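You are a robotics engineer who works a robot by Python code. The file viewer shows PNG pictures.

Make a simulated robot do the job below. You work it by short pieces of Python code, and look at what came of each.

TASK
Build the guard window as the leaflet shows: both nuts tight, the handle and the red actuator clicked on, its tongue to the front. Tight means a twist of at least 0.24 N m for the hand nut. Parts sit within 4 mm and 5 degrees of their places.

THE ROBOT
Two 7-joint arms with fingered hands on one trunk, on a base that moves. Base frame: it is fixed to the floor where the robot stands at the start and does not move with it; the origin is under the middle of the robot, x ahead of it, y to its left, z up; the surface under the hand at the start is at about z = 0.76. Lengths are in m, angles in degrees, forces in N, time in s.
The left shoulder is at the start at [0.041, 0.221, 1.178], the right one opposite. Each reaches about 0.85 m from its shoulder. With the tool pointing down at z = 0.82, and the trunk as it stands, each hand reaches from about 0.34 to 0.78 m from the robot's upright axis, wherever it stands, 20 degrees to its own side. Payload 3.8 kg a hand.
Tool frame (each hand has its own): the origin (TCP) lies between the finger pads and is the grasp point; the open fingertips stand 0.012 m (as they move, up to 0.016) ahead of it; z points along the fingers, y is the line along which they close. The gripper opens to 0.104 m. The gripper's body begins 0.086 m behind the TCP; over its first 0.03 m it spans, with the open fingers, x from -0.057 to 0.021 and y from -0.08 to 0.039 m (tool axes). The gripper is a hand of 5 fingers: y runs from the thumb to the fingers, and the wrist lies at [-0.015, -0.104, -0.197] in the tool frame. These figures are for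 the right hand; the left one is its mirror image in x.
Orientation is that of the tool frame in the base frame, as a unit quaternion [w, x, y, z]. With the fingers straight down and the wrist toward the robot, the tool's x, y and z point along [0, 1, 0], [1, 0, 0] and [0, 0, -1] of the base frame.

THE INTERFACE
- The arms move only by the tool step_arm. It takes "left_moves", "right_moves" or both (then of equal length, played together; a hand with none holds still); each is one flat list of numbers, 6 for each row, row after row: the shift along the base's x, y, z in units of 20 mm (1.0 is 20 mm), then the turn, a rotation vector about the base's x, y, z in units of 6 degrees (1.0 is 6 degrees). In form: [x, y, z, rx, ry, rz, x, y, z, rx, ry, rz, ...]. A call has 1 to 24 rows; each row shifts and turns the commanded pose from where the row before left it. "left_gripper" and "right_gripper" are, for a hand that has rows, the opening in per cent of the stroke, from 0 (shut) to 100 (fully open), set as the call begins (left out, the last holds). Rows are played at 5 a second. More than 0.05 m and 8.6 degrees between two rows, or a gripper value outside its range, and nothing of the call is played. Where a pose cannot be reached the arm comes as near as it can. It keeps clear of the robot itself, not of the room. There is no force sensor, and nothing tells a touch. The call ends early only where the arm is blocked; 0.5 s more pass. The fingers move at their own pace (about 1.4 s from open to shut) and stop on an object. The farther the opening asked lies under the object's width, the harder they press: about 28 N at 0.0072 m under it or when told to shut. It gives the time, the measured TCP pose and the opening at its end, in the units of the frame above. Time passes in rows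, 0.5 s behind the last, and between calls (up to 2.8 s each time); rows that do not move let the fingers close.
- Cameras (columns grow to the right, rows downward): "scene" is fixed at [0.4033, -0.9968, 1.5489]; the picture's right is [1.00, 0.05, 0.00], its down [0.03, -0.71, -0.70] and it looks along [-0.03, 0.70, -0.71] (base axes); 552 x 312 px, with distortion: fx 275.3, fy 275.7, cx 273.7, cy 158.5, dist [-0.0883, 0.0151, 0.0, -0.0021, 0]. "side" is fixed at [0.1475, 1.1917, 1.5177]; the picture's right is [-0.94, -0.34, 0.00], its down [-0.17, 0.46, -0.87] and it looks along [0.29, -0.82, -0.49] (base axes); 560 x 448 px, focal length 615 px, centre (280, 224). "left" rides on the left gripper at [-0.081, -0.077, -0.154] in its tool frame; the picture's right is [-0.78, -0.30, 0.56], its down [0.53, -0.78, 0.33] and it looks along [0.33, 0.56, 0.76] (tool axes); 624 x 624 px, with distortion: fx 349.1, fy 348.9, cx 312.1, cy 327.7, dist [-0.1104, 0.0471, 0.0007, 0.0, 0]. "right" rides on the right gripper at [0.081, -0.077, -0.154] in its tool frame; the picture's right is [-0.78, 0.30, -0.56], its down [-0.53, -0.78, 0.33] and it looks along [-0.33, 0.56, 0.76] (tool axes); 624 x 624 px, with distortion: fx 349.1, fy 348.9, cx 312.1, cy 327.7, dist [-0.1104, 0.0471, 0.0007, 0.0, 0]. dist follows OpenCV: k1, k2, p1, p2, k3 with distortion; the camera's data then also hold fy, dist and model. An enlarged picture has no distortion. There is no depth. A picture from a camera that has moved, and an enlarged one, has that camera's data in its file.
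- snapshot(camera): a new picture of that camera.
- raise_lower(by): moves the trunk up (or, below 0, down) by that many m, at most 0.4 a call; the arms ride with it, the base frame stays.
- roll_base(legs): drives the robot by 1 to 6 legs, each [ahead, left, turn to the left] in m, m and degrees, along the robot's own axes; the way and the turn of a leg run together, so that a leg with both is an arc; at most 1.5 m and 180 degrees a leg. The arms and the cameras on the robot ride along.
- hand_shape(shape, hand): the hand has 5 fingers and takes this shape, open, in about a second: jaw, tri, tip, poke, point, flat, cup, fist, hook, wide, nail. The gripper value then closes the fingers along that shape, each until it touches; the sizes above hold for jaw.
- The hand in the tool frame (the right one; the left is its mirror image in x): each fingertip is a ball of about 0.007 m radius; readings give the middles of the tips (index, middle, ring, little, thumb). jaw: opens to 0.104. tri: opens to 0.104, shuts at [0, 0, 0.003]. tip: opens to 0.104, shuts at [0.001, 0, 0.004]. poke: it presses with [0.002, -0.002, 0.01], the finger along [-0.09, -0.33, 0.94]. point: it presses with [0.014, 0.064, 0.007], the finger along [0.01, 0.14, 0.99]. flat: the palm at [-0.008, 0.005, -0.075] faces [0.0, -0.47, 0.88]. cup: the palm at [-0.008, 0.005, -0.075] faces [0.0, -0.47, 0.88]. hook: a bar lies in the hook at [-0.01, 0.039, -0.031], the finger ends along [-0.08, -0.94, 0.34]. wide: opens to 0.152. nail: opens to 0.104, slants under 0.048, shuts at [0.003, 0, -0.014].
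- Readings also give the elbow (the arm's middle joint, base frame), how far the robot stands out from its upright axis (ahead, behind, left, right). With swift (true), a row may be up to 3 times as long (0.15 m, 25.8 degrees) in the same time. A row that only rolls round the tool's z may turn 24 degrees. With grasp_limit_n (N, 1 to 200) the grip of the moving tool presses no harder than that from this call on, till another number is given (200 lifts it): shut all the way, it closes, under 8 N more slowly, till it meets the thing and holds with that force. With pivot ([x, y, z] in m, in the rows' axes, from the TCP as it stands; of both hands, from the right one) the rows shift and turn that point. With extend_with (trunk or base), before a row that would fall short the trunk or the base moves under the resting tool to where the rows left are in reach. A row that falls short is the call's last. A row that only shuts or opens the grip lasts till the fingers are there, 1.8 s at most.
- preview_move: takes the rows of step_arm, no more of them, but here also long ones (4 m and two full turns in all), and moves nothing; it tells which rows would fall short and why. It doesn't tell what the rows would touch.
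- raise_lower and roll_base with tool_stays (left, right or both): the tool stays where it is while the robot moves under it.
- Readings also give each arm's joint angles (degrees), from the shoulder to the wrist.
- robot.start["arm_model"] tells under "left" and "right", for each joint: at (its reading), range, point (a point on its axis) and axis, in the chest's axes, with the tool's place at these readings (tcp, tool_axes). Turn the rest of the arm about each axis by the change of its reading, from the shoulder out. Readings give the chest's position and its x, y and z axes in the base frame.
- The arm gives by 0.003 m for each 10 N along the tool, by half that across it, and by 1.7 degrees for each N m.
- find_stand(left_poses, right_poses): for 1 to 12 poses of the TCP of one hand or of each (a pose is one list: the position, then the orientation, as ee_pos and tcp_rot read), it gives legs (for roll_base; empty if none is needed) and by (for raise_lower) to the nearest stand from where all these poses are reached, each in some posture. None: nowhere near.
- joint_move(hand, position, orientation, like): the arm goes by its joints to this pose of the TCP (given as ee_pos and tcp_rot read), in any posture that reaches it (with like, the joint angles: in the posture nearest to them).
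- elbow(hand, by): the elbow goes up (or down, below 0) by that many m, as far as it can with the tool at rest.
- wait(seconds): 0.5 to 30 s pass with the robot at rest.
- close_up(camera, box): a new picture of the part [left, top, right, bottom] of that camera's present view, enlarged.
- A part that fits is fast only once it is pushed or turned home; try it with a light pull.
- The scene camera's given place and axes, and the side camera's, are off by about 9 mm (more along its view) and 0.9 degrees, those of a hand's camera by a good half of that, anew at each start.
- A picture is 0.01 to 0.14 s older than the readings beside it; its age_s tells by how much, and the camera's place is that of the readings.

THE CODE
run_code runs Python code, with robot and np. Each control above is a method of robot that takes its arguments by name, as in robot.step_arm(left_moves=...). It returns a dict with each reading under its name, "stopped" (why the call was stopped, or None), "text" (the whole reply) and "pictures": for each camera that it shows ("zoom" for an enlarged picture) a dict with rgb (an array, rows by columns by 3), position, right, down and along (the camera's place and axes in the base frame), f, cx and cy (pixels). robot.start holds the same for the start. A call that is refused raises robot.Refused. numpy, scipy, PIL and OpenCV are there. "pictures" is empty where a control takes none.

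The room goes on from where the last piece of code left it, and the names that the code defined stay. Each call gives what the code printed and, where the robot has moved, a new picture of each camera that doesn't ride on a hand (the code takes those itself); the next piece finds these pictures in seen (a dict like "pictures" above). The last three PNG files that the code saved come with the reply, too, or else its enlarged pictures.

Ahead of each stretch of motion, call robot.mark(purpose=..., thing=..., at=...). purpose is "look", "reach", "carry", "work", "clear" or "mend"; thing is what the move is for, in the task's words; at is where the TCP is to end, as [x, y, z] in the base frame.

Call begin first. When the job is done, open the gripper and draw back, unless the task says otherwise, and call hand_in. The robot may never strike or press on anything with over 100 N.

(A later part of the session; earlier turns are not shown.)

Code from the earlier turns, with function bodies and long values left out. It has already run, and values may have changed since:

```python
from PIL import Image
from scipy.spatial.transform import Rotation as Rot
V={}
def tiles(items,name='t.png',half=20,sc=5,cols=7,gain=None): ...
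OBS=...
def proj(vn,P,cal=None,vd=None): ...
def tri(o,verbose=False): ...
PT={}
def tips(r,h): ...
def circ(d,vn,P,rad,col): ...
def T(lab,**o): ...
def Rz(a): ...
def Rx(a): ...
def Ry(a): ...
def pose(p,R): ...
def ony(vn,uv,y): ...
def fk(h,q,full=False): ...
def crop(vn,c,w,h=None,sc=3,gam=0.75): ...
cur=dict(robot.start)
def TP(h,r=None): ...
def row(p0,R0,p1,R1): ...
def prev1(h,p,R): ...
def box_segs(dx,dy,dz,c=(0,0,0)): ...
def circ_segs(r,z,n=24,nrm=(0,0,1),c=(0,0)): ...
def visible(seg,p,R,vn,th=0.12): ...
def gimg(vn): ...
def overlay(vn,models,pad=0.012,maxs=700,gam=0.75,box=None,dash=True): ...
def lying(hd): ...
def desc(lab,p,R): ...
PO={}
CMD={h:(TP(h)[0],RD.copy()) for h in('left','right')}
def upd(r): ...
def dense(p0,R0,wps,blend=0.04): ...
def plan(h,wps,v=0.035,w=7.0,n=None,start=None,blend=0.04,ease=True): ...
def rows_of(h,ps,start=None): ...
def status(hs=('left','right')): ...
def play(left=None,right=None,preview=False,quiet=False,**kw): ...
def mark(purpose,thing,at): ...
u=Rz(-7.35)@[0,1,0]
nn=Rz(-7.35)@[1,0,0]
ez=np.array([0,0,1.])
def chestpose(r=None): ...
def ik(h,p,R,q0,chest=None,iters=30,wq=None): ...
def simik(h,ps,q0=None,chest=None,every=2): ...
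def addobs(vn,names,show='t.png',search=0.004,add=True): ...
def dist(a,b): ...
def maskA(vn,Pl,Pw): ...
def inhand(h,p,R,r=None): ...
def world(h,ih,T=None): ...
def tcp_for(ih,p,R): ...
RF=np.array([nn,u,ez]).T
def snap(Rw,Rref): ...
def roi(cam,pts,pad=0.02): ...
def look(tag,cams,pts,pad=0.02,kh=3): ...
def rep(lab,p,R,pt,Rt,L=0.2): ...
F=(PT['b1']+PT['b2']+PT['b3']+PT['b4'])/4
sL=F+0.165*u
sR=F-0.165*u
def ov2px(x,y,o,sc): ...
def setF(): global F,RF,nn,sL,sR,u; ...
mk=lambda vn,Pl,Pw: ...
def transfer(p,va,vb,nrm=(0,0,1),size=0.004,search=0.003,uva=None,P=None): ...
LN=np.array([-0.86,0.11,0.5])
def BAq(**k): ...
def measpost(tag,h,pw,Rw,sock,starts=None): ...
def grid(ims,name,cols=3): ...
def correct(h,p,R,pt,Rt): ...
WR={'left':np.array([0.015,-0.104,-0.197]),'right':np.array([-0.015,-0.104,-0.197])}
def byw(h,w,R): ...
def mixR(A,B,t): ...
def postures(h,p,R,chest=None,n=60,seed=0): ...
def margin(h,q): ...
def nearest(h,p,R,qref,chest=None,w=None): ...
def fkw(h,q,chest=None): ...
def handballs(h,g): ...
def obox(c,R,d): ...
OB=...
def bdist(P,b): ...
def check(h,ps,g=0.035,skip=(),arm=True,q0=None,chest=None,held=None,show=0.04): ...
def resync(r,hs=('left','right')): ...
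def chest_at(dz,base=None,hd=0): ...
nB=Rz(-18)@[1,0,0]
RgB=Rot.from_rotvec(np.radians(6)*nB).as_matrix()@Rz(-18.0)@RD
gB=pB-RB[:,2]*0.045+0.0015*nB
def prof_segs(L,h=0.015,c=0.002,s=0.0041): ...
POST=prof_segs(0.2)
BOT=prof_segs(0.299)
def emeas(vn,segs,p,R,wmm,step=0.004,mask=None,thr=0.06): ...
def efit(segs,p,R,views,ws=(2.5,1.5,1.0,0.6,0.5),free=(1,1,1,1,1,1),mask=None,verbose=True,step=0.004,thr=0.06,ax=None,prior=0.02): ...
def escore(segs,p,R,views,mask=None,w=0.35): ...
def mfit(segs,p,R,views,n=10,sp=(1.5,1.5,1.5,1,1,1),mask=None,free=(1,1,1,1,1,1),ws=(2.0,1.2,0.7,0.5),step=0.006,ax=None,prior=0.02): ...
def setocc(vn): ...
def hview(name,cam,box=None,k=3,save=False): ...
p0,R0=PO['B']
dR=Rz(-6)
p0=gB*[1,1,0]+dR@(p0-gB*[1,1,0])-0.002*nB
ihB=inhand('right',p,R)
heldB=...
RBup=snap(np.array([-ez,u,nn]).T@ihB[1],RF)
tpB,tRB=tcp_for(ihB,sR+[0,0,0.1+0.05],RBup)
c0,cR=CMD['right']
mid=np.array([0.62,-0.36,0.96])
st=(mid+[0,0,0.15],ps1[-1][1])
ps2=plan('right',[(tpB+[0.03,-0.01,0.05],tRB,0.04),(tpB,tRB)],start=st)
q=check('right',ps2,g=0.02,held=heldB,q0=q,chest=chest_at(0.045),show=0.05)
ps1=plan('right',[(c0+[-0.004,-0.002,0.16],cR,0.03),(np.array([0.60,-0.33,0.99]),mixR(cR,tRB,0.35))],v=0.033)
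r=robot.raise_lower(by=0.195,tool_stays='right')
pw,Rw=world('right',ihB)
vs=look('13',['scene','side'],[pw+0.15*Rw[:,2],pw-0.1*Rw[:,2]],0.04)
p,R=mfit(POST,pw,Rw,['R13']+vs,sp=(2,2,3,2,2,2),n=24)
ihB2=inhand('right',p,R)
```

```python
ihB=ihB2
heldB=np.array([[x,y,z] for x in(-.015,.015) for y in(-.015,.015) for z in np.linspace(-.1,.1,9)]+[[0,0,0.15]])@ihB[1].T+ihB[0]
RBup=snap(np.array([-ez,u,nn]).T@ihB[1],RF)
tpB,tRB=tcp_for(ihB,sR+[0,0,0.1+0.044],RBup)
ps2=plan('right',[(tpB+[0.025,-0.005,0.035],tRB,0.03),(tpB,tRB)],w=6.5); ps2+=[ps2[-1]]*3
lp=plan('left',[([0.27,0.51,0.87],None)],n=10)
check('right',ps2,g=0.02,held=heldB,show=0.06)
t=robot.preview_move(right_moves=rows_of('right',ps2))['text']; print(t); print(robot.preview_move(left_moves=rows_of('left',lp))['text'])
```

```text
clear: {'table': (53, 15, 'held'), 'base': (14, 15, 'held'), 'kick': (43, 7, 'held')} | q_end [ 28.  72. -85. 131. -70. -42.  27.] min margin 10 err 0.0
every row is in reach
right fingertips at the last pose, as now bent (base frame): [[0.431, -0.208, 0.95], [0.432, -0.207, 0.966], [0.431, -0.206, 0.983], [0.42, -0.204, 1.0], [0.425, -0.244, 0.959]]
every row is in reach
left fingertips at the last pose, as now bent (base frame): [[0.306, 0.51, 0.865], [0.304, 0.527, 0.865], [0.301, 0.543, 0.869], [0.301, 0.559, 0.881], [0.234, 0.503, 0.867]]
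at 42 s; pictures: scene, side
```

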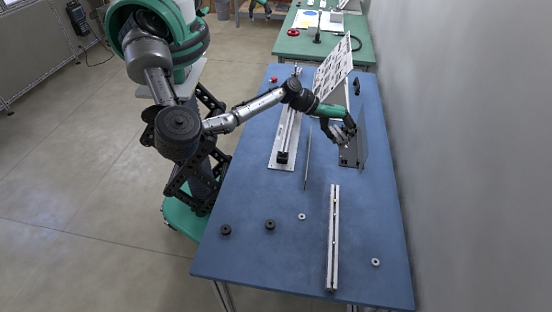

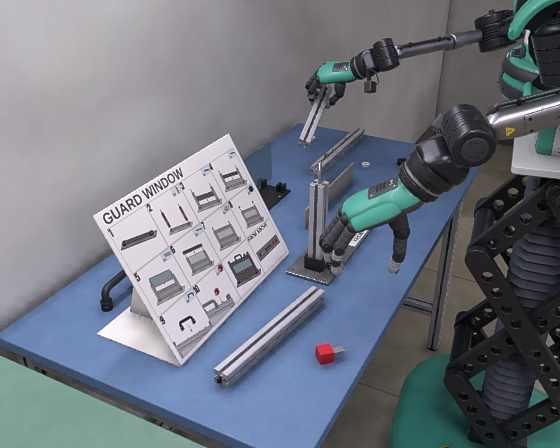

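```python
play(lp,ps2); print(cur['right_fingertips'])
pw,Rw=world('right',ihB); rep('pred',pw,Rw,sR+[0,0,0.1],RF)
vs=look('14',['scene','side'],[pw+[0,0,0.15],sR,PT['b3'],PT['b4']],0.03)
hview('R14','right',[-30,-30,654,654],k=3)
Image.fromarray((255*(V['R14']['rgb']/255.)**0.7).astype(np.uint8)).resize((1026,1026)).save('t2.png')
mlow=lambda vn,Pl,Pw:Pw[2]<0.7985
p,R=mfit(POST,pw,Rw,['R14']+vs,sp=(2,2,1,1,1,1),n=16,mask=mlow); rep('meas',p,R,sR+[0,0,0.1],RF)
grid([overlay(vn,[(POST,p,R),(BOT,*PO['bot'])],maxs=700) for vn in ['R14']+vs],'t.png')
```

```text
t 47.1 19 rows
left [0.2714 0.5097 0.8686] err mm [ 1.4 -0.3 -1.4] deg [-0.19  0.31  0.14] w 0.0574 elbow [-0.0562, 0.4079, 1.2896] q [78.6, 119.1, -120.6, 102.8, 108.1, -11.6, -26.1]
right [ 0.4254 -0.2237  0.9577] err mm [ 1.1 -2.7  0. ] deg [-0.02 -0.36 -0.28] w 0.0198 elbow [0.1186, -0.5692, 1.1717] q [27.8, 72.1, -85.1, 131.3, -70.6, -42.1, 27.0]
[[0.0035, 0.0164, 0.0044], [-0.0106, 0.0167, 0.0037], [-0.0275, 0.0154, 0.0007], [-0.0431, 0.0144, -0.0131], [0.0007, -0.0206, 0.0014]]
pred centre n,u,z [ 1.7  -2.53 44.05] rot n,u,z [ 0.03 -0.36 -0.28] end- [ 2.32 -2.49 44.06] end+ [ 1.08 -2.58 44.05]
scores [(685, np.float64(0.0)), (679, np.float64(0.0)), (676, np.float64(0.1)), (664, np.float64(0.2)), (663, np.float64(0.8)), (663, np.float64(0.8))]
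{'R14': (314, 0.11), 'C14': (231, 0.26), 'S14': (286, 0.28)}
meas centre n,u,z [ 1.42 -2.   44.43] rot n,u,z [-0.55  0.81 -1.6 ] end- [-0.   -2.94 44.45] end+ [ 2.84 -1.06 44.42]
at 47 s; pictures: scene, side, t2.png, t.png
```

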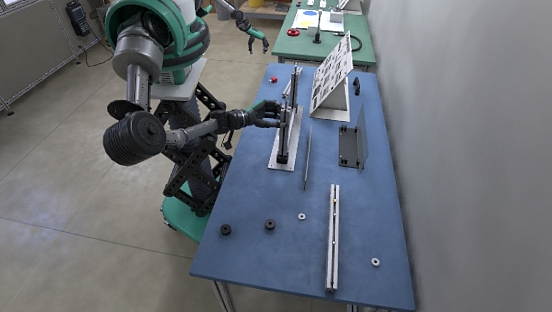

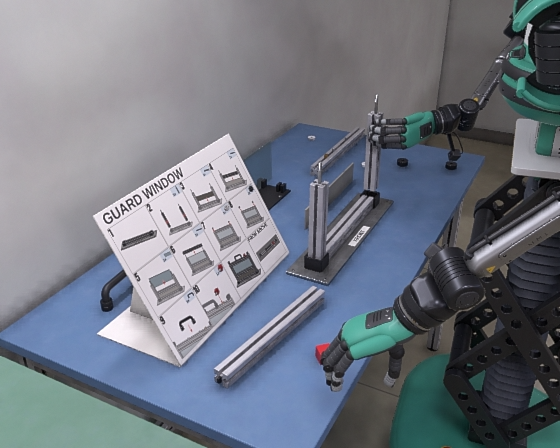

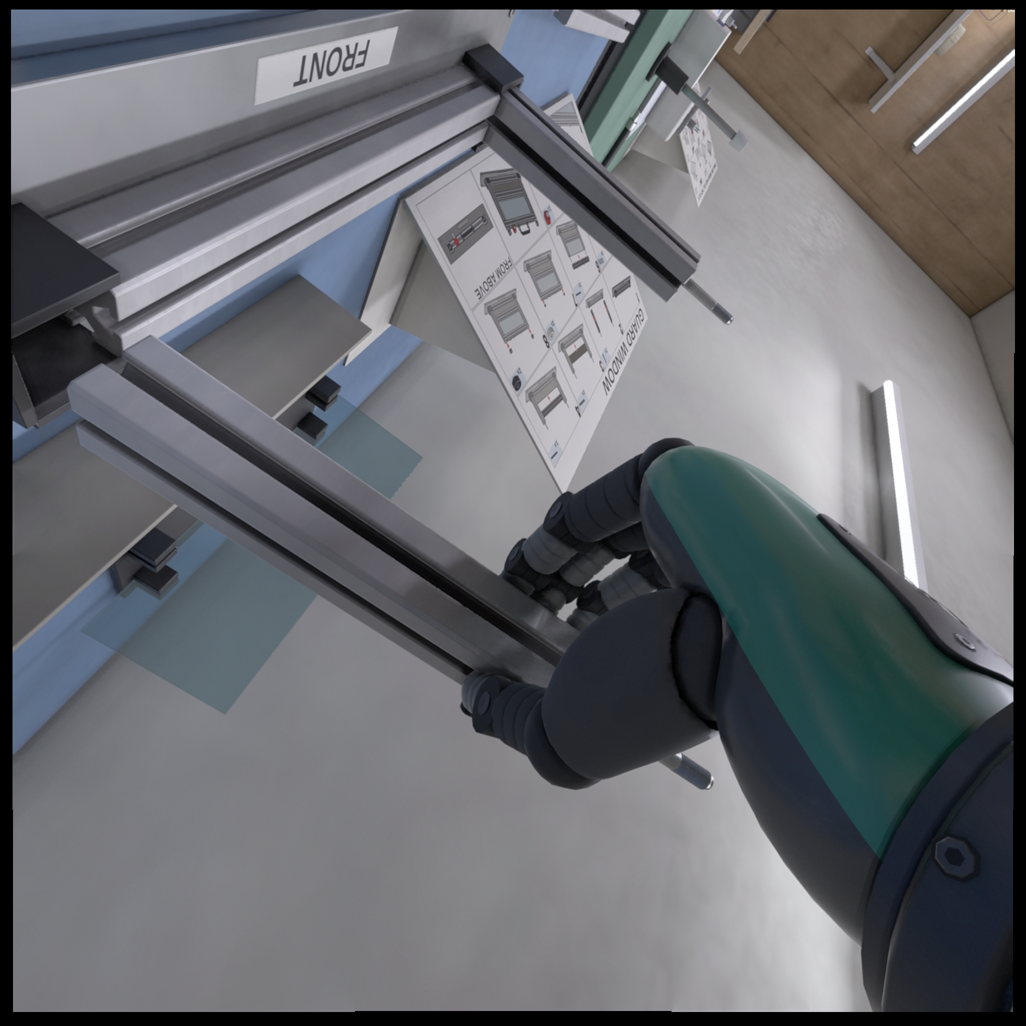

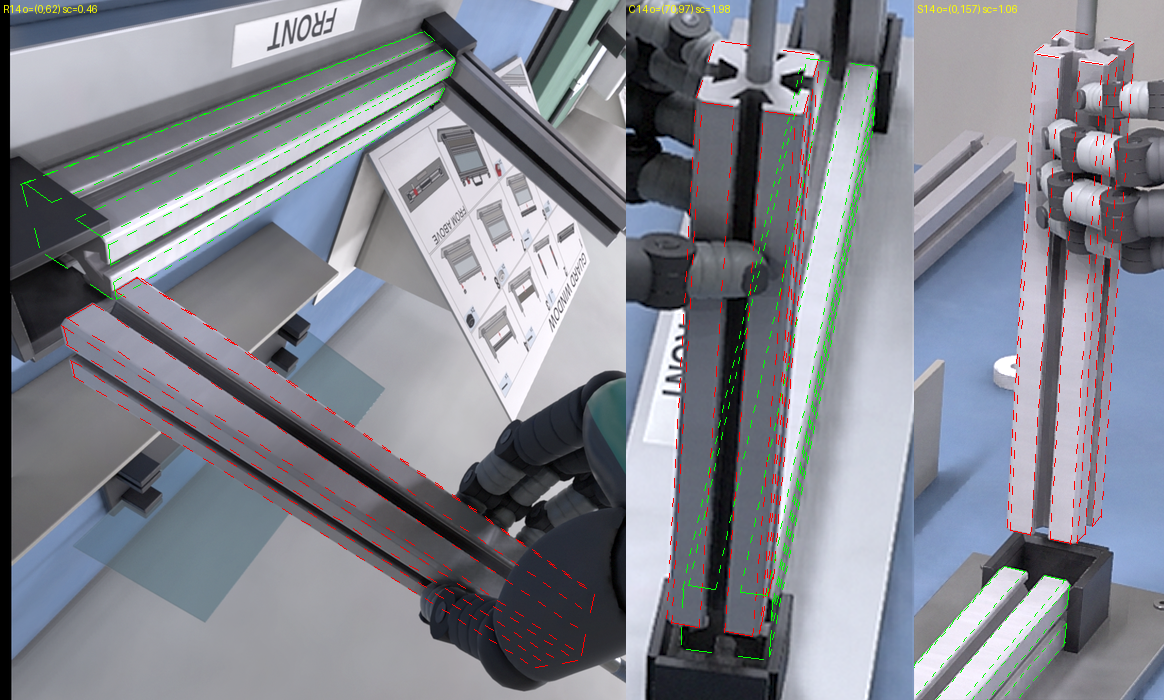

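```python
def autoobs(vb,items,minsc=0.9,search=0.004):
    got=[]
    for p_,va,nr in items:
        uv,sc_=transfer(p_,va,vb,nr,search=search)
        print(p_,None if uv is None else (np.array(uv)-proj(vb,PT[p_])).round(1),round(sc_,3),end=' | ')
        if uv is not None and sc_>minsc: OBS[p_][vb]=uv; got.append((p_,vb,uv))
    print(); return got
got=autoobs('R14',[('FL1','L5',ez),('FL2','L5',ez),('FL3','L0',ez),('FL4','L5',ez),('W1','L5',LN),('W2','L5',LN)])
tiles(got+[('k1','R14',proj('R14',PT['k1'])),('LT','R14',proj('R14',PT['LT']))],cols=8,half=20,sc=4)
BAq()
PO['bot']=efit(BOT,*PO['bot'],['C0','S0','R0','L0','L5','L1','R14']); rep('bot',*PO['bot'],F+[0,0,0.015],lying(-7.37),0.299)
p,R=mfit(POST,p,R,['R14']+vs,sp=(1,1,1,0.5,0.5,1),n=12,mask=mlow); rep('meas',p,R,sR+[0,0,0.1],RF)
c=sR+[0,0,0.034]; hview('R14z','right',roi('right',[c],0.03),k=6); uv=proj('R14z',c)
overlay('R14z',[(POST,p,R),(BOT,*PO['bot'])],box=[uv[0]-400,uv[1]-400,uv[0]+400,uv[1]+400],gam=0.55,maxs=900).save('t2.png')
```

```text
FL1 [-3.6 -3.8] 0.991 | FL2 [-2.5 -4.9] 0.984 | FL3 [-4.9 -5.1] 0.983 | FL4 [-5.8 -4.7] 0.967 | W1 [-3.2 -3.3] 0.928 | W2 [-3.2 -3.6] 0.903 | 
cost 46.870532984164186 264 126
scene [ 11.9 -15.   18.1] [-0.3   0.64 -0.38] sd [1.6 1.3 1.3] [0.07 0.08 0.06]
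side [-2.7  4.4  6.1] [ 0.03 -0.45 -0.32] sd [1.5 1.5 1.9] [0.06 0.06 0.06]
left [-5.4 -1.5 -0.1] [-0.3  -0.4  -0.61] sd [0.4 0.4 0.5] [0.06 0.05 0.04]
right [ 2.  -0.2  0.7] [ 0.22  0.41 -0.03] sd [0.5 0.4 0.5] [0.06 0.07 0.06]
L0 [-0.23 -0.06  0.02] [ 0.007 -0.018 -0.005]
L1 [ 0.2  -0.04  0.12] [0.01  0.009 0.042]
L5 [-0.02  0.08 -0.14] [-0.023  0.001 -0.049]
R0 [-0.09 -0.14 -0.03] [ 0.034 -0.017  0.004]
R11 [0.06 0.01 0.04] [ 0.     0.005 -0.002]
R14 [ 0.05  0.13 -0.  ] [-0.03   0.02  -0.002]
large: [('k2', 'L5', [-0.6, 1.3])]
F [ 0.4456 -0.0599  0.7688] heading -7.281684374183617
{'C0': (429, 0.75), 'S0': (484, 0.33), 'R0': (74, 0.38), 'L0': (309, 0.15), 'L5': (575, 0.22), 'L1': (110, 0.16), 'R14': (419, 0.18)}
bot centre n,u,z [ 0.39 -0.36 -0.02] rot n,u,z [-0.02  0.4   0.08] end- [ 0.6  -0.36  0.04] end+ [ 0.18 -0.36 -0.09]
scores [(747, np.float64(0.0)), (731, np.float64(0.2)), (731, np.float64(0.2)), (731, np.float64(0.2)), (731, np.float64(0.2)), (729, np.float64(0.2))]
{'R14': (321, 0.15), 'C14': (232, 0.2), 'S14': (298, 0.28)}
meas centre n,u,z [ 1.47 -1.91 44.74] rot n,u,z [-0.68  0.81 -1.55] end- [ 0.05 -3.08 44.76] end+ [ 2.89 -0.75 44.73]
at 47 s; pictures: t.png, t2.png
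```

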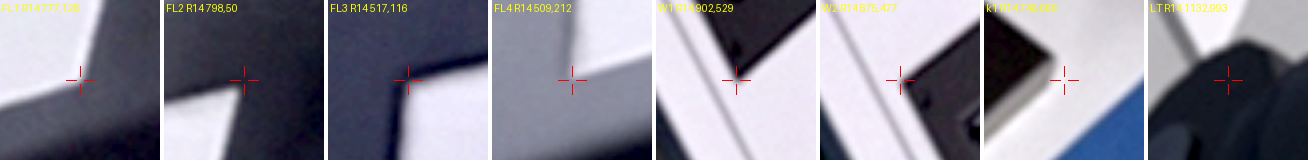

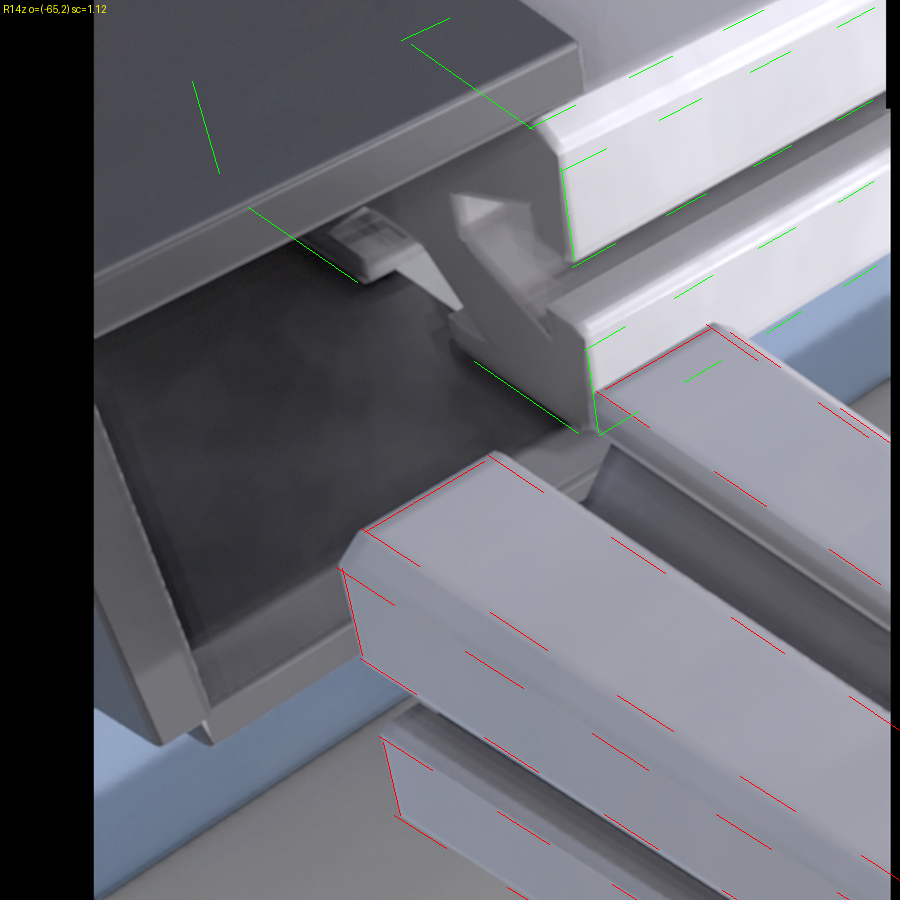

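```python
ihB=inhand('right',p,R)
tp,tR=correct('right',p,R,sR+[0,0,0.1+0.0295]-0.0018*u+0.0003*nn,snap(R,RF))
ps=plan('right',[(tp+[0,0,0.007],tR,0.002),(tp,tR)],n=5); ps+=[ps[-1]]
play(None,ps)
pw,Rw=world('right',ihB); rep('pred',pw,Rw,sR+[0,0,0.1],RF)
def measpost(tag,h,pw,Rw,sock):
    vs=look(tag,['scene','side'],[pw+[0,0,0.15],sock],0.03)
    hn=h[0].upper()+tag; hview(hn,h,roi(h,[pw+0.05*ez,sock+0.01*ez],0.035),k=3)
    p,R=mfit(POST,pw,Rw,vs+[hn],sp=(1,1,0.7,0.5,0.5,1),n=12,mask=mlow); rep('meas',p,R,sock+[0,0,0.1],RF)
    c=sock+[0,0,0.028]; hview(hn+'z',h,roi(h,[c],0.03),k=6); uv=proj(hn+'z',c)
    grid([overlay(vn,[(POST,p,R)],pad=0.02,maxs=700) for vn in vs]+[overlay(hn+'z',[(POST,p,R),(BOT,*PO['bot'])],box=[uv[0]-400,uv[1]-400,uv[0]+400,uv[1]+400],gam=0.55)],'t.png',3)
    return p,R
p,R=measpost('15','right',pw,Rw,sR)
```

```text
t 48.4 6 rows
right [ 0.423  -0.2251  0.9424] err mm [ 0.6 -3.9 -0. ] deg [-0.05 -0.16 -0.54] w 0.0198 elbow [0.1166, -0.5673, 1.1666] q [26.7, 70.9, -85.7, 127.8, -77.1, -41.8, 32.4]
pred centre n,u,z [-0.22 -3.11 29.44] rot n,u,z [-0.06  0.19 -0.25] end- [-0.55 -3.22 29.44] end+ [ 0.11 -3.   29.44]
scores [(698, np.float64(0.0)), (693, np.float64(0.0)), (693, np.float64(0.0)), (692, np.float64(0.0)), (692, np.float64(0.0)), (691, np.float64(0.0))]
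{'C15': (228, 0.26), 'S15': (301, 0.26), 'R15': (320, 0.11)}
meas centre n,u,z [ 0.2  -1.71 29.54] rot n,u,z [-0.25  0.36 -0.31] end- [-0.43 -2.15 29.54] end+ [ 0.83 -1.27 29.53]
at 48 s; pictures: scene, side, t.png
```

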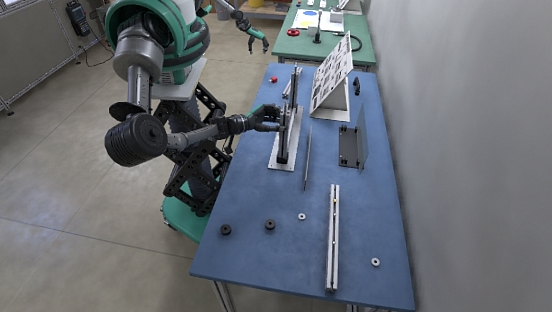

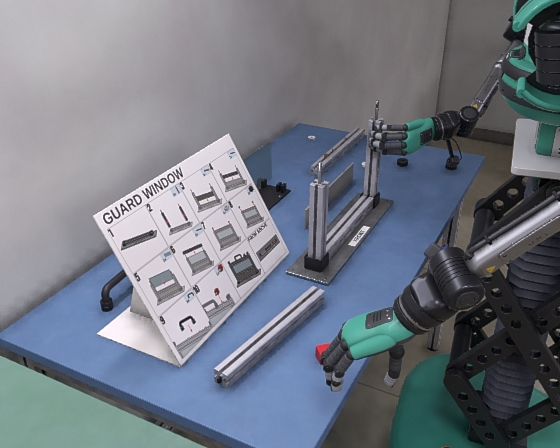

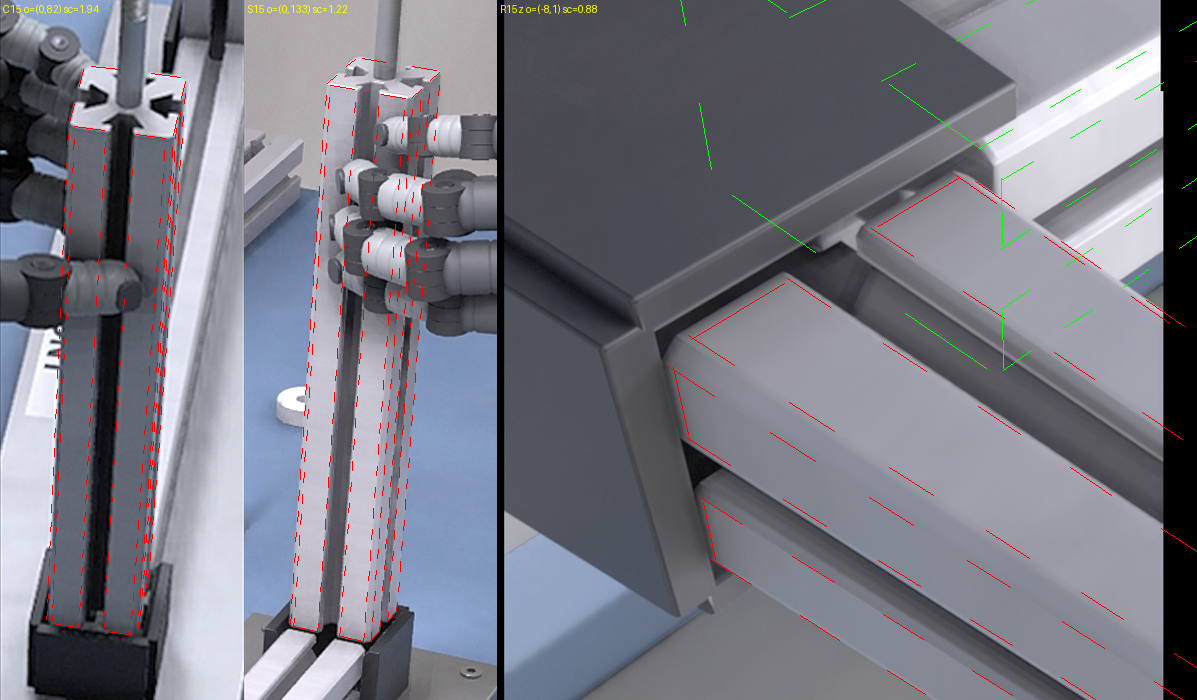

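```python
ihB=inhand('right',p,R)
c0,cR=CMD['right']; e0=TP('right')[0]-c0
d=0.0022*u+0.0004*nn
ps=[(c0+0.3*d-[0,0,0.0007],cR),(c0+d-[0,0,0.001],cR),(c0+d-[0,0,0.0015],cR),(c0+d-[0,0,0.004],cR),(c0+d-[0,0,0.007],cR)]
play(None,ps)
e=TP('right')[0]-CMD['right'][0]-e0; print(e*1e3)
pw,Rw=world('right',ihB); rep('pred',pw,Rw,sR+[0,0,0.1],RF)
if e[2]<0.0015:
    c0,cR=CMD['right']
    play(None,[(c0-[0,0,z],cR) for z in (0.005,0.011,0.017,0.022,0.025)])
    pw,Rw=world('right',ihB); rep('pred',pw,Rw,sR+[0,0,0.1],RF)
p,R=measpost('16','right',pw,Rw,sR)
```

```text
t 49.7 5 rows
right [ 0.4249 -0.223   0.9354] err mm [ 1.8 -3.9 -0. ] deg [-0.05 -0.16 -0.54] w 0.0198 elbow [0.119, -0.5638, 1.1606] q [26.3, 69.6, -85.8, 126.3, -77.8, -42.0, 32.7]
[ 1.2244 -0.0316  0.    ]
pred centre n,u,z [ 1.82  0.61 22.54] rot n,u,z [-0.25  0.36 -0.31] end- [ 1.19  0.17 22.54] end+ [ 2.45  1.05 22.53]
t 51.1 5 rows
right [ 0.4247 -0.2217  0.912 ] err mm [ 1.6 -2.6  1.6] deg [ 0.19 -0.49 -0.46] w 0.02 elbow [0.1206, -0.5572, 1.147] q [25.1, 66.8, -86.4, 121.5, -82.2, -42.9, 36.3]
pred centre n,u,z [ 1.69  2.09 -0.85] rot n,u,z [ 0.02  0.06 -0.23] end- [ 1.57  2.12 -0.85] end+ [ 1.8   2.05 -0.85]
scores [(425, np.float64(0.0)), (382, np.float64(0.8)), (373, np.float64(3.2)), (372, np.float64(3.3)), (370, np.float64(2.8)), (353, np.float64(2.7))]
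{'C16': (164, 0.42), 'S16': (164, 0.22), 'R16': (172, 0.11)}
meas centre n,u,z [2.33 0.26 0.11] rot n,u,z [ 0.28 -0.67  1.03] end- [3.49 0.77 0.12] end+ [ 1.17 -0.25  0.1 ]
at 51 s; pictures: scene, side, t.png
```

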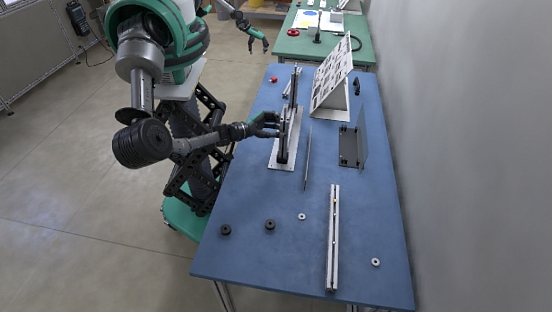

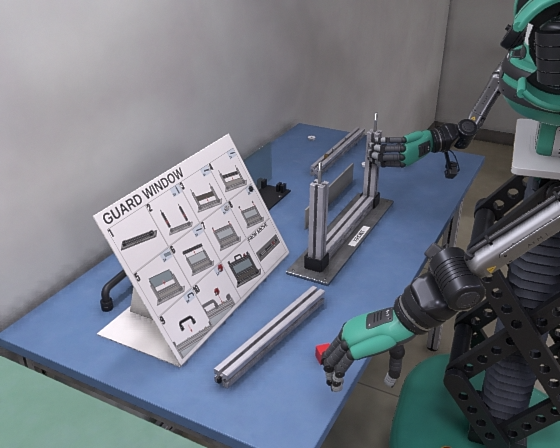

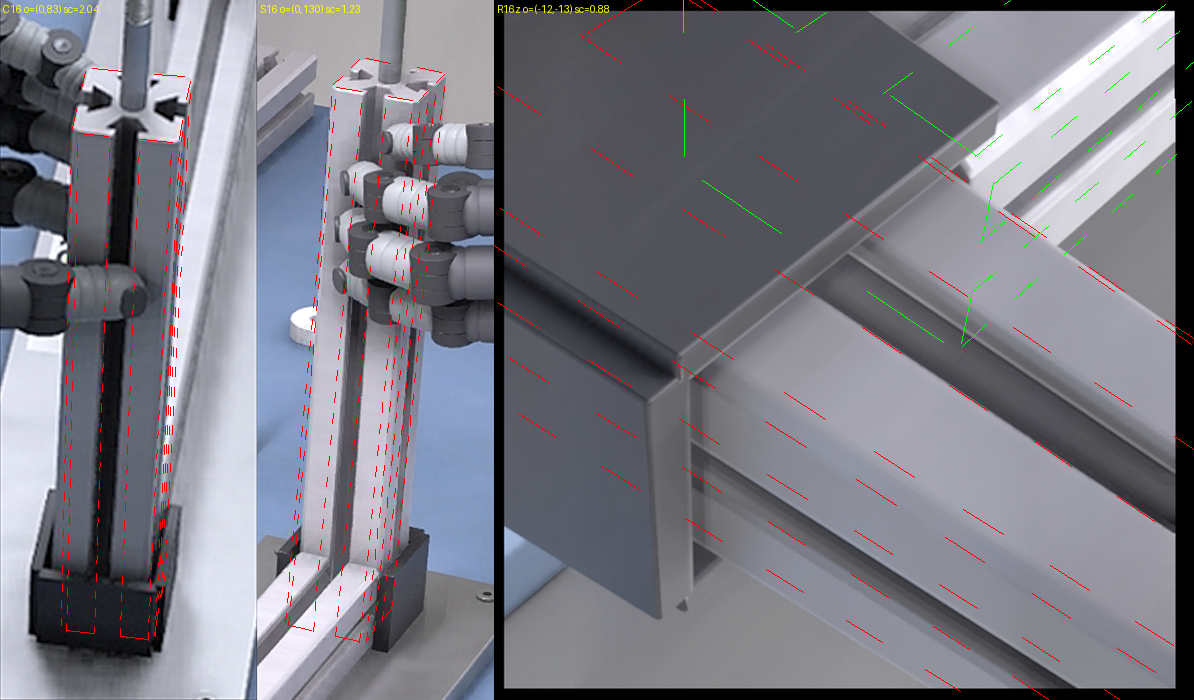

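```python
OB['postR']=obox(sR+[0,0,0.1],RF,[0.03,0.03,0.2]); OB['studR']=obox(sR+[0,0,0.225],RF,[0.008,0.008,0.05])
def W(n_,u_,z): return np.array([F[0],F[1],0])+n_*nn+u_*u+z*ez
def toF(P): P=np.asarray(P); return np.array([(P-F)@nn,(P-F)@u,P[2]])
def axr(a,deg): return Rot.from_rotvec(np.radians(deg)*np.asarray(a,float)).as_matrix()
kc=(PT['k1']+PT['k2'])/2; ku=PT['k1']-PT['k2']; ku[2]=0; print(toF(kc),np.linalg.norm(ku)); ku/=np.linalg.norm(ku); kn=np.cross(ku,ez)
RK0=np.array([ku,kn,-ez]).T
RgK=axr(kn,-15)@RK0; print(RgK[:,2])
gK=kc+0.027*ku+[0,0,-0.016]
c0,cR=CMD['right']
wK=[(c0-0.06*nn+[0,0,0.003],cR,0.015),(W(-0.075,-0.11,0.90),mixR(cR,RgK,0.55),0.04),(W(-0.03,-0.07,0.885),RgK,0.05),(gK+0.012*u+[0,0,0.075],RgK,0.03),(gK+[0,0,0.04],RgK)]
ps=plan('right',wK+[(gK,RgK)],v=0.04,w=8)
check('right',ps[2:],g=0.036,show=0.06); play(None,ps,preview=True); simik('right',ps,every=3)
```

```text
[ 0.0973 -0.1359  0.8159] 0.3133165022047932
[-0.0304 -0.257  -0.9659]
clear: {'table': (27, 19, 'hand0'), 'base': (31, 19, 'hand25'), 'kick': (25, 18, 'hand0'), 'postR': (22, 19, 'hand29'), 'studR': (31, 18, 'fore')} | q_end [ 19.  11. -41.  87. -17. -77.  45.] min margin 15 err 0.0
22 rows; every row is in reach
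right fingertips at the last pose, as now bent (base frame): [[0.547, -0.181, 0.794], [0.545, -0.197, 0.8], [0.542, -0.212, 0.807], [0.54, -0.223, 0.824], [0.51, -0.181, 0.798]]
0 [ 0.402 -0.216  0.911] [ 23.  68. -88. 124. -83. -44.  35.] err 0.0 elbow [ 0.114 -0.559  1.147] wrist [ 0.201 -0.303  0.959]
3 [ 0.362 -0.198  0.91 ] [ 16.  61. -88. 129. -74. -59.  29.] err 0.0 elbow [ 0.105 -0.542  1.115] wrist [ 0.153 -0.25   0.969]
6 [ 0.36  -0.179  0.905] [ 13.  49. -83. 129. -60. -73.  29.] err 0.0 elbow [ 0.106 -0.5    1.066] wrist [ 0.154 -0.183  0.992]
9 [ 0.364 -0.161  0.9  ] [ 10.  36. -75. 128. -48. -85.  33.] err 0.0 elbow [ 0.106 -0.451  1.028] wrist [ 0.179 -0.13   1.022]
12 [ 0.381 -0.143  0.893] [  9.  24. -64. 123. -37. -94.  39.] err 0.0 elbow [ 0.11  -0.394  1.002] wrist [ 0.232 -0.092  1.051]
15 [ 0.405 -0.133  0.887] [   9.   13.  -52.  116.  -26. -100.   45.] err 0.0 elbow [ 0.119 -0.344  0.991] wrist [ 0.3   -0.083  1.078]
18 [ 0.506 -0.16   0.877] [ 19.  10. -42. 101. -17. -91.  41.] err 0.0 elbow [ 0.171 -0.332  1.005] wrist [ 0.406 -0.111  1.071]
21 [ 0.528 -0.18   0.8  ] [ 19.  11. -42.  87. -17. -77.  45.] err 0.0 elbow [ 0.17  -0.335  1.005] wrist [ 0.429 -0.132  0.994]
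at 51 s; pictures: scene, side
```

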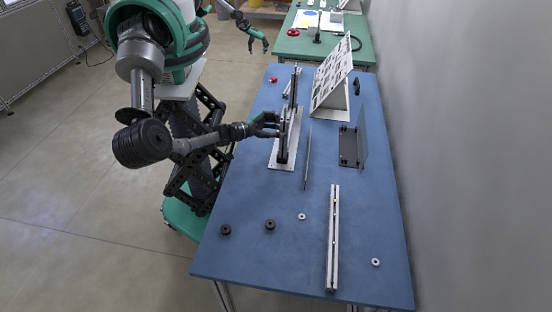

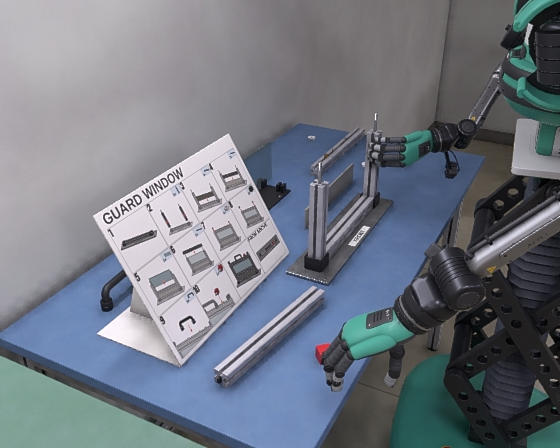

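```python
mark('clear','second post',wK[0][0])
play(None,[CMD['right']],right_gripper=55)
mark('reach','kick plate',gK)
ps=plan('right',wK,v=0.035,w=7.5); ps+=[ps[-1]]
play(None,ps)
hview('R17','right',[-30,-30,654,654],k=3)
vs=look('17',['scene','side'],[sR+[0,0,0.3],sR,sL,sL+[0,0,0.25],PT['k2']],0.04)
KICK=box_segs(0.004,0.3136,0.055)
pK=kc-[0,0,0.0275]; RK=np.array([kn,ku,ez]).T
grid([overlay(vn,[(KICK,pK,RK),(POST,sR+[0,0,0.1],RF),(POST,sL+[0,0,0.1],RF)],maxs=800,pad=0.03) for vn in vs],'t.png')
overlay('R17',[(KICK,pK,RK)],maxs=1000,box=[0,0,2052,2052]).save('t2.png')
```

```text
t 52.6 1 rows
right [ 0.4253 -0.2212  0.9102] err mm [ 2.2 -2.1 -0.2] deg [ 0.04 -0.24 -0.46] w 0.057 elbow [0.1206, -0.5572, 1.147] q [25.1, 66.7, -86.5, 121.4, -81.8, -42.7, 36.0]
t 57.6 24 rows
right [ 0.5301 -0.1828  0.8392] err mm [ 2.  -2.5 -0.7] deg [-0.2   0.48 -0.27] w 0.0571 elbow [0.1838, -0.3469, 1.0146] q [22.1, 13.4, -43.1, 92.6, -12.8, -83.9, 43.9]
at 58 s; pictures: scene, side, t.png, t2.png
```

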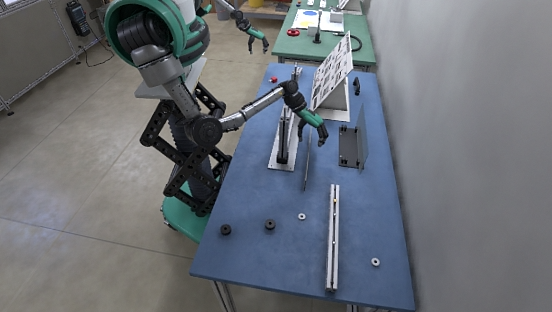

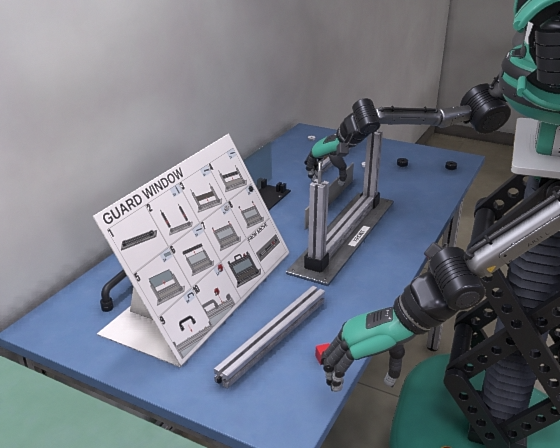

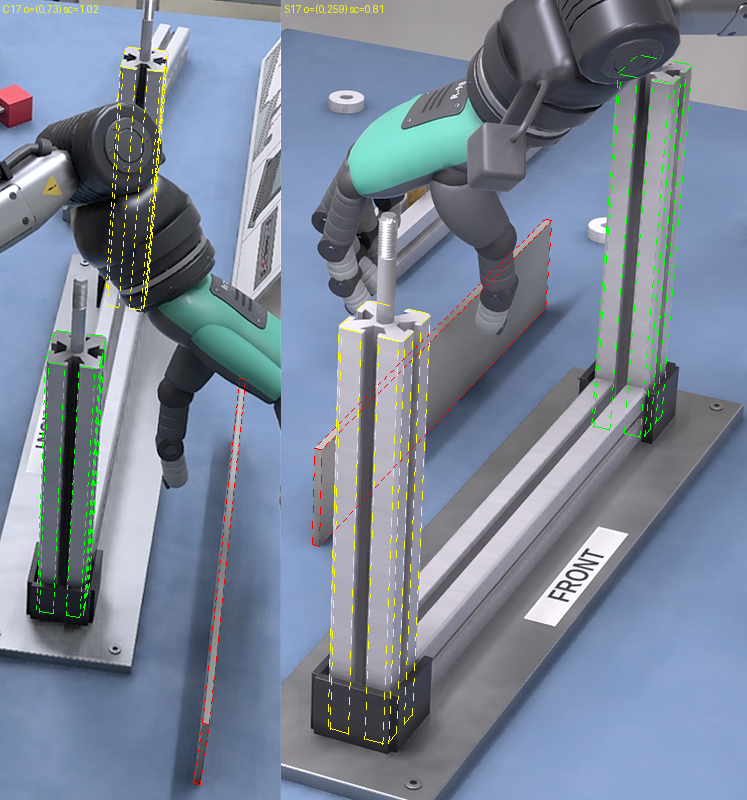

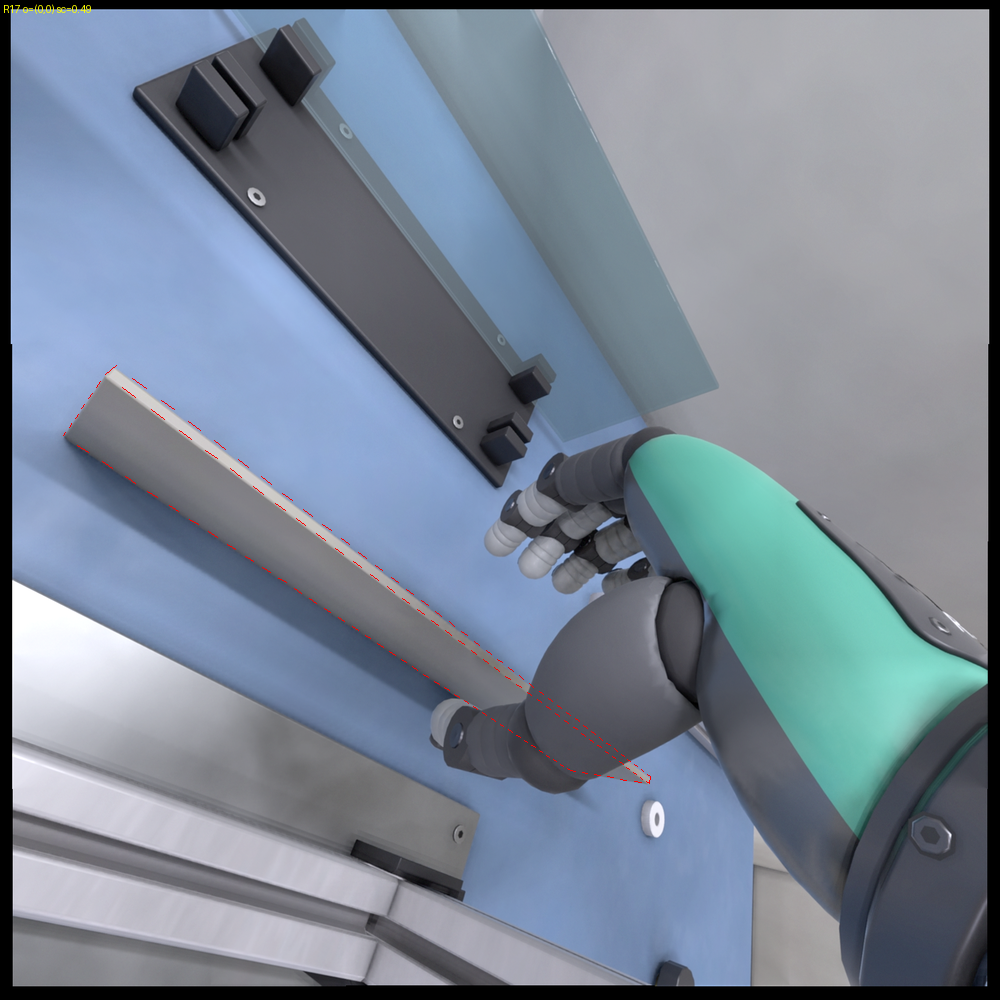

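```python
addobs('R17',['r1','r2','r3','r4','b4'],search=0.0025,show=None)
BAq(vsig=(0.0004,0.0015))
def anchor(h,k=1.0):
    p,R=TP(h); c,C=CMD[h]; CMD[h]=(c+k*(p-c),mixR(C,R,k))
anchor('right',0.9)
kc=(PT['k1']+PT['k2'])/2; gK=kc+0.027*ku+[0,0,-0.016]+0.0005*kn
play(None,plan('right',[(gK,RgK)],v=0.012),right_gripper=20); print(cur['right_fingertips'])
```

```text
r1 d mm [-0.1  0.5] r 1.5 | r2 d mm [-0.1  0.3] r 1.4 | r3 d mm [-0.2  0.4] r 1.3 | r4 d mm [-0.   0.3] r 1.3 | b4 d mm [-0.8 -0.4] r 1.4 | 
cost 44.48343774694544 280 132
scene [ 11.6 -15.3  17.8] [-0.31  0.65 -0.38] sd [1.6 1.3 1.3] [0.07 0.08 0.06]
side [-3.4  4.9  5.4] [ 0.05 -0.42 -0.33] sd [1.7 1.4 1.9] [0.06 0.06 0.06]
left [-5.6 -1.2 -0.4] [-0.26 -0.37 -0.6 ] sd [0.5 0.5 0.5] [0.07 0.07 0.06]
right [ 2.4 -0.6  0.4] [ 0.15  0.39 -0.08] sd [0.5 0.5 0.5] [0.08 0.08 0.07]
L0 [-0.28 -0.08  0.02] [ 0.013 -0.029 -0.016]
L1 [ 0.12 -0.    0.16] [0.005 0.003 0.072]
L5 [ 0.06  0.07 -0.19] [-0.042 -0.008 -0.11 ]
R0 [-0.15 -0.05 -0.  ] [ 0.047 -0.025  0.046]
R11 [0.1  0.   0.09] [ 0.005  0.024 -0.006]
R14 [-0.04  0.13  0.04] [-0.03   0.044 -0.034]
R17 [ 0.13 -0.08 -0.13] [-0.008 -0.008 -0.013]
large: [('FL4', 'L5', [-0.0, -1.4])]
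F [ 0.4457 -0.0598  0.7689] heading -7.278091567009291
t 59.0 5 rows
right [ 0.5282 -0.1817  0.8019] err mm [-0.4 -1.4  1.9] deg [-0.21  0.22  0.26] w 0.0205 elbow [0.1768, -0.3454, 1.0117] q [20.6, 12.6, -44.4, 87.0, -15.1, -77.9, 46.8]
[[0.006, 0.0173, 0.0048], [-0.011, 0.0173, 0.0041], [-0.0266, 0.0179, 0.0], [-0.0425, 0.0201, -0.0117], [0.0006, -0.0182, 0.0027]]
at 59 s; pictures: scene, side
```

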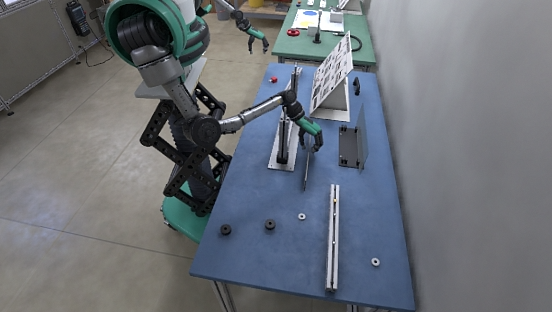

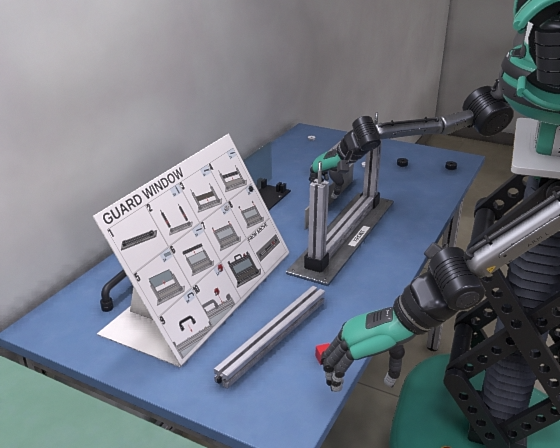

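```python
play(None,[CMD['right']],right_gripper=0); print(cur['right_fingertips'])
def measplate(tag,segs,p0,R0,h='right',sp=(2,1,1,1,2,1.5),n=16,extra=(),mask=None,show=True,cams=('scene','side'),more=()):
    cs=[p0+R0@((sg[0])) for sg in segs]+[p0+R0@((sg[1])) for sg in segs]+list(extra)
    vs=look(tag,cams,cs,0.03); hn=h[0].upper()+tag; hview(hn,h,[-30,-30,654,654],k=3); vs=vs+[hn]
    p,R=mfit(segs,p0,R0,vs,sp=sp,n=n,ax=RF,mask=mask)
    if show: grid([overlay(vn,[(segs,p,R)]+list(more),maxs=750,pad=0.02) for vn in vs],'t.png',3)
    return p,R
p,R=measplate('18',KICK,pK,RK); rep('kick',p,R,pK,RK,0); ihK=inhand('right',p,R); print(ihK)
```

```text
t 60.7 1 rows
right [ 0.5283 -0.1818  0.8023] err mm [-0.3 -1.5  2.3] deg [-0.14  0.16  0.43] w 0.0 elbow [0.1768, -0.3454, 1.0117] q [20.6, 12.7, -44.4, 87.0, -15.1, -77.8, 46.8]
[[0.0074, 0.0067, 0.0047], [-0.0096, 0.0033, 0.0034], [-0.0275, 0.002, 0.0001], [-0.0419, 0.0022, -0.0118], [0.0016, -0.0065, 0.0015]]
scores [(66, np.float64(0.0)), (45, np.float64(3.1)), (42, np.float64(5.4)), (41, np.float64(7.6)), (38, np.float64(6.0)), (36, np.float64(8.6))]
{'C18': (32, 0.38), 'S18': (37, 0.27), 'R18': (48, 0.12)}
kick centre n,u,z [ 3.56 -1.97 -1.1 ] rot n,u,z [ 0.94  2.31 -3.2 ] end- [ 3.56 -1.97 -1.1 ] end+ [ 3.56 -1.97 -1.1 ]
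(array([-0.0227,  0.003 ,  0.0216]), array([[-0.0508,  0.959 , -0.2787],
       [ 0.9973,  0.0635,  0.037 ],
       [ 0.0532, -0.2761, -0.9597]]))
at 61 s; pictures: scene, side, t.png
```

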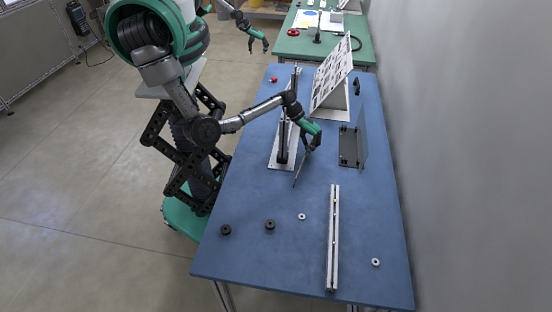

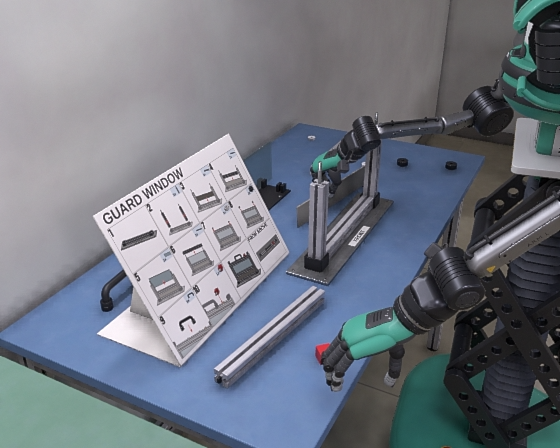

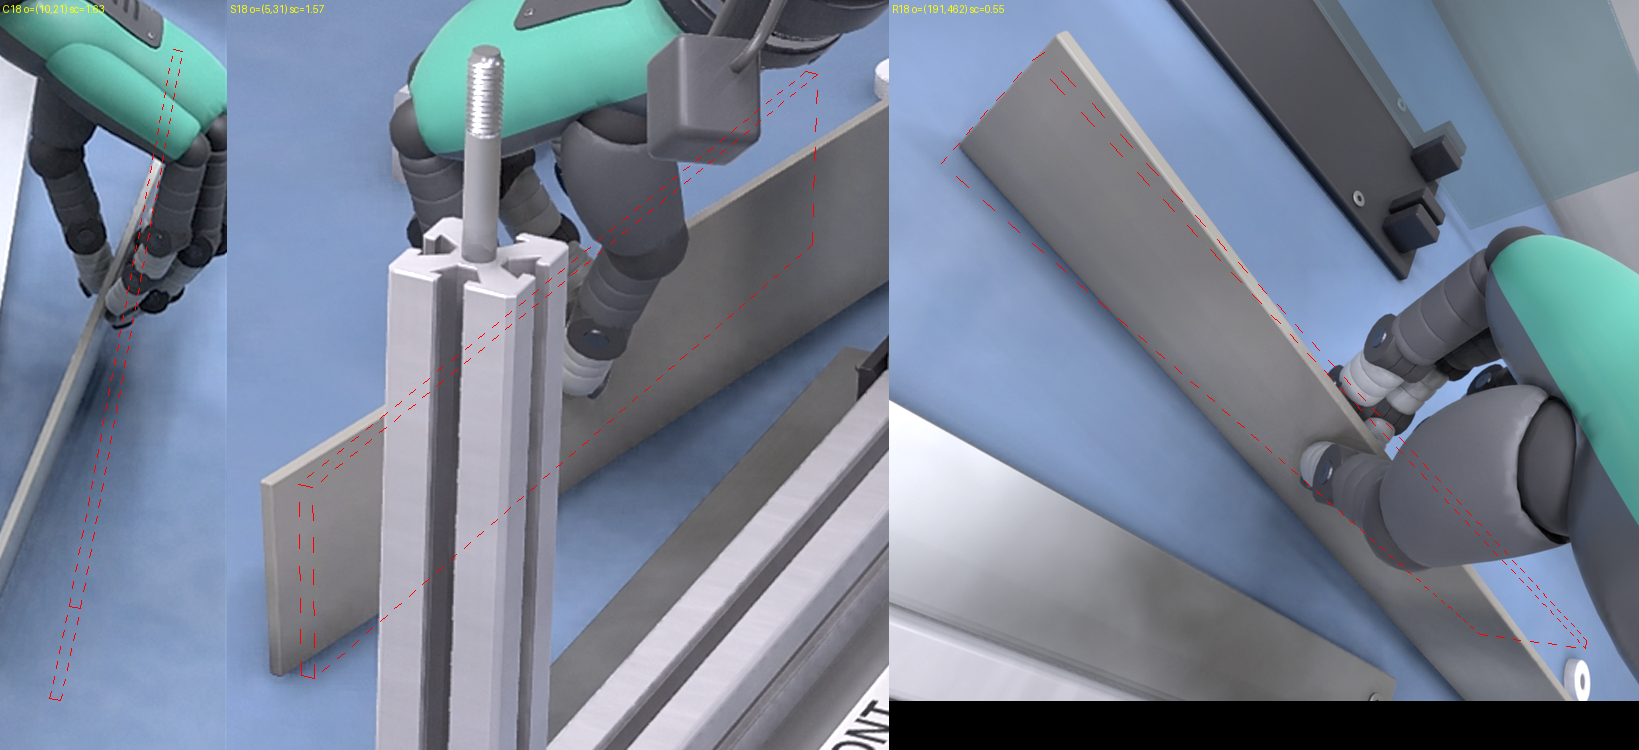

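```python
dR=Rz(-12.5); tp=TP('right')[0]*[1,1,0]; p0=tp+dR@(pK-tp)
p,R=measplate('18',KICK,p0,dR@RK,sp=(2,2,1,0.7,3,1.5),n=40); rep('kick',p,R,pK,RK,0); ihK=inhand('right',p,R); print(ihK)
```

```text
scores [(272, np.float64(0.0)), (244, np.float64(2.1)), (242, np.float64(2.1)), (223, np.float64(2.0)), (209, np.float64(1.8)), (199, np.float64(2.0))]
{'C18': (97, 0.37), 'S18': (178, 0.21), 'R18': (141, 0.16)}
kick centre n,u,z [-7.72  0.33 -0.17] rot n,u,z [ 1.4   4.03 -9.74] end- [-7.72  0.33 -0.17] end+ [-7.72  0.33 -0.17]
(array([-0.0205, -0.0082,  0.0201]), array([[-0.1512,  0.9447, -0.291 ],
       [ 0.982 ,  0.1772,  0.0649],
       [ 0.1129, -0.276 , -0.9545]]))
at 61 s; pictures: t.png
```

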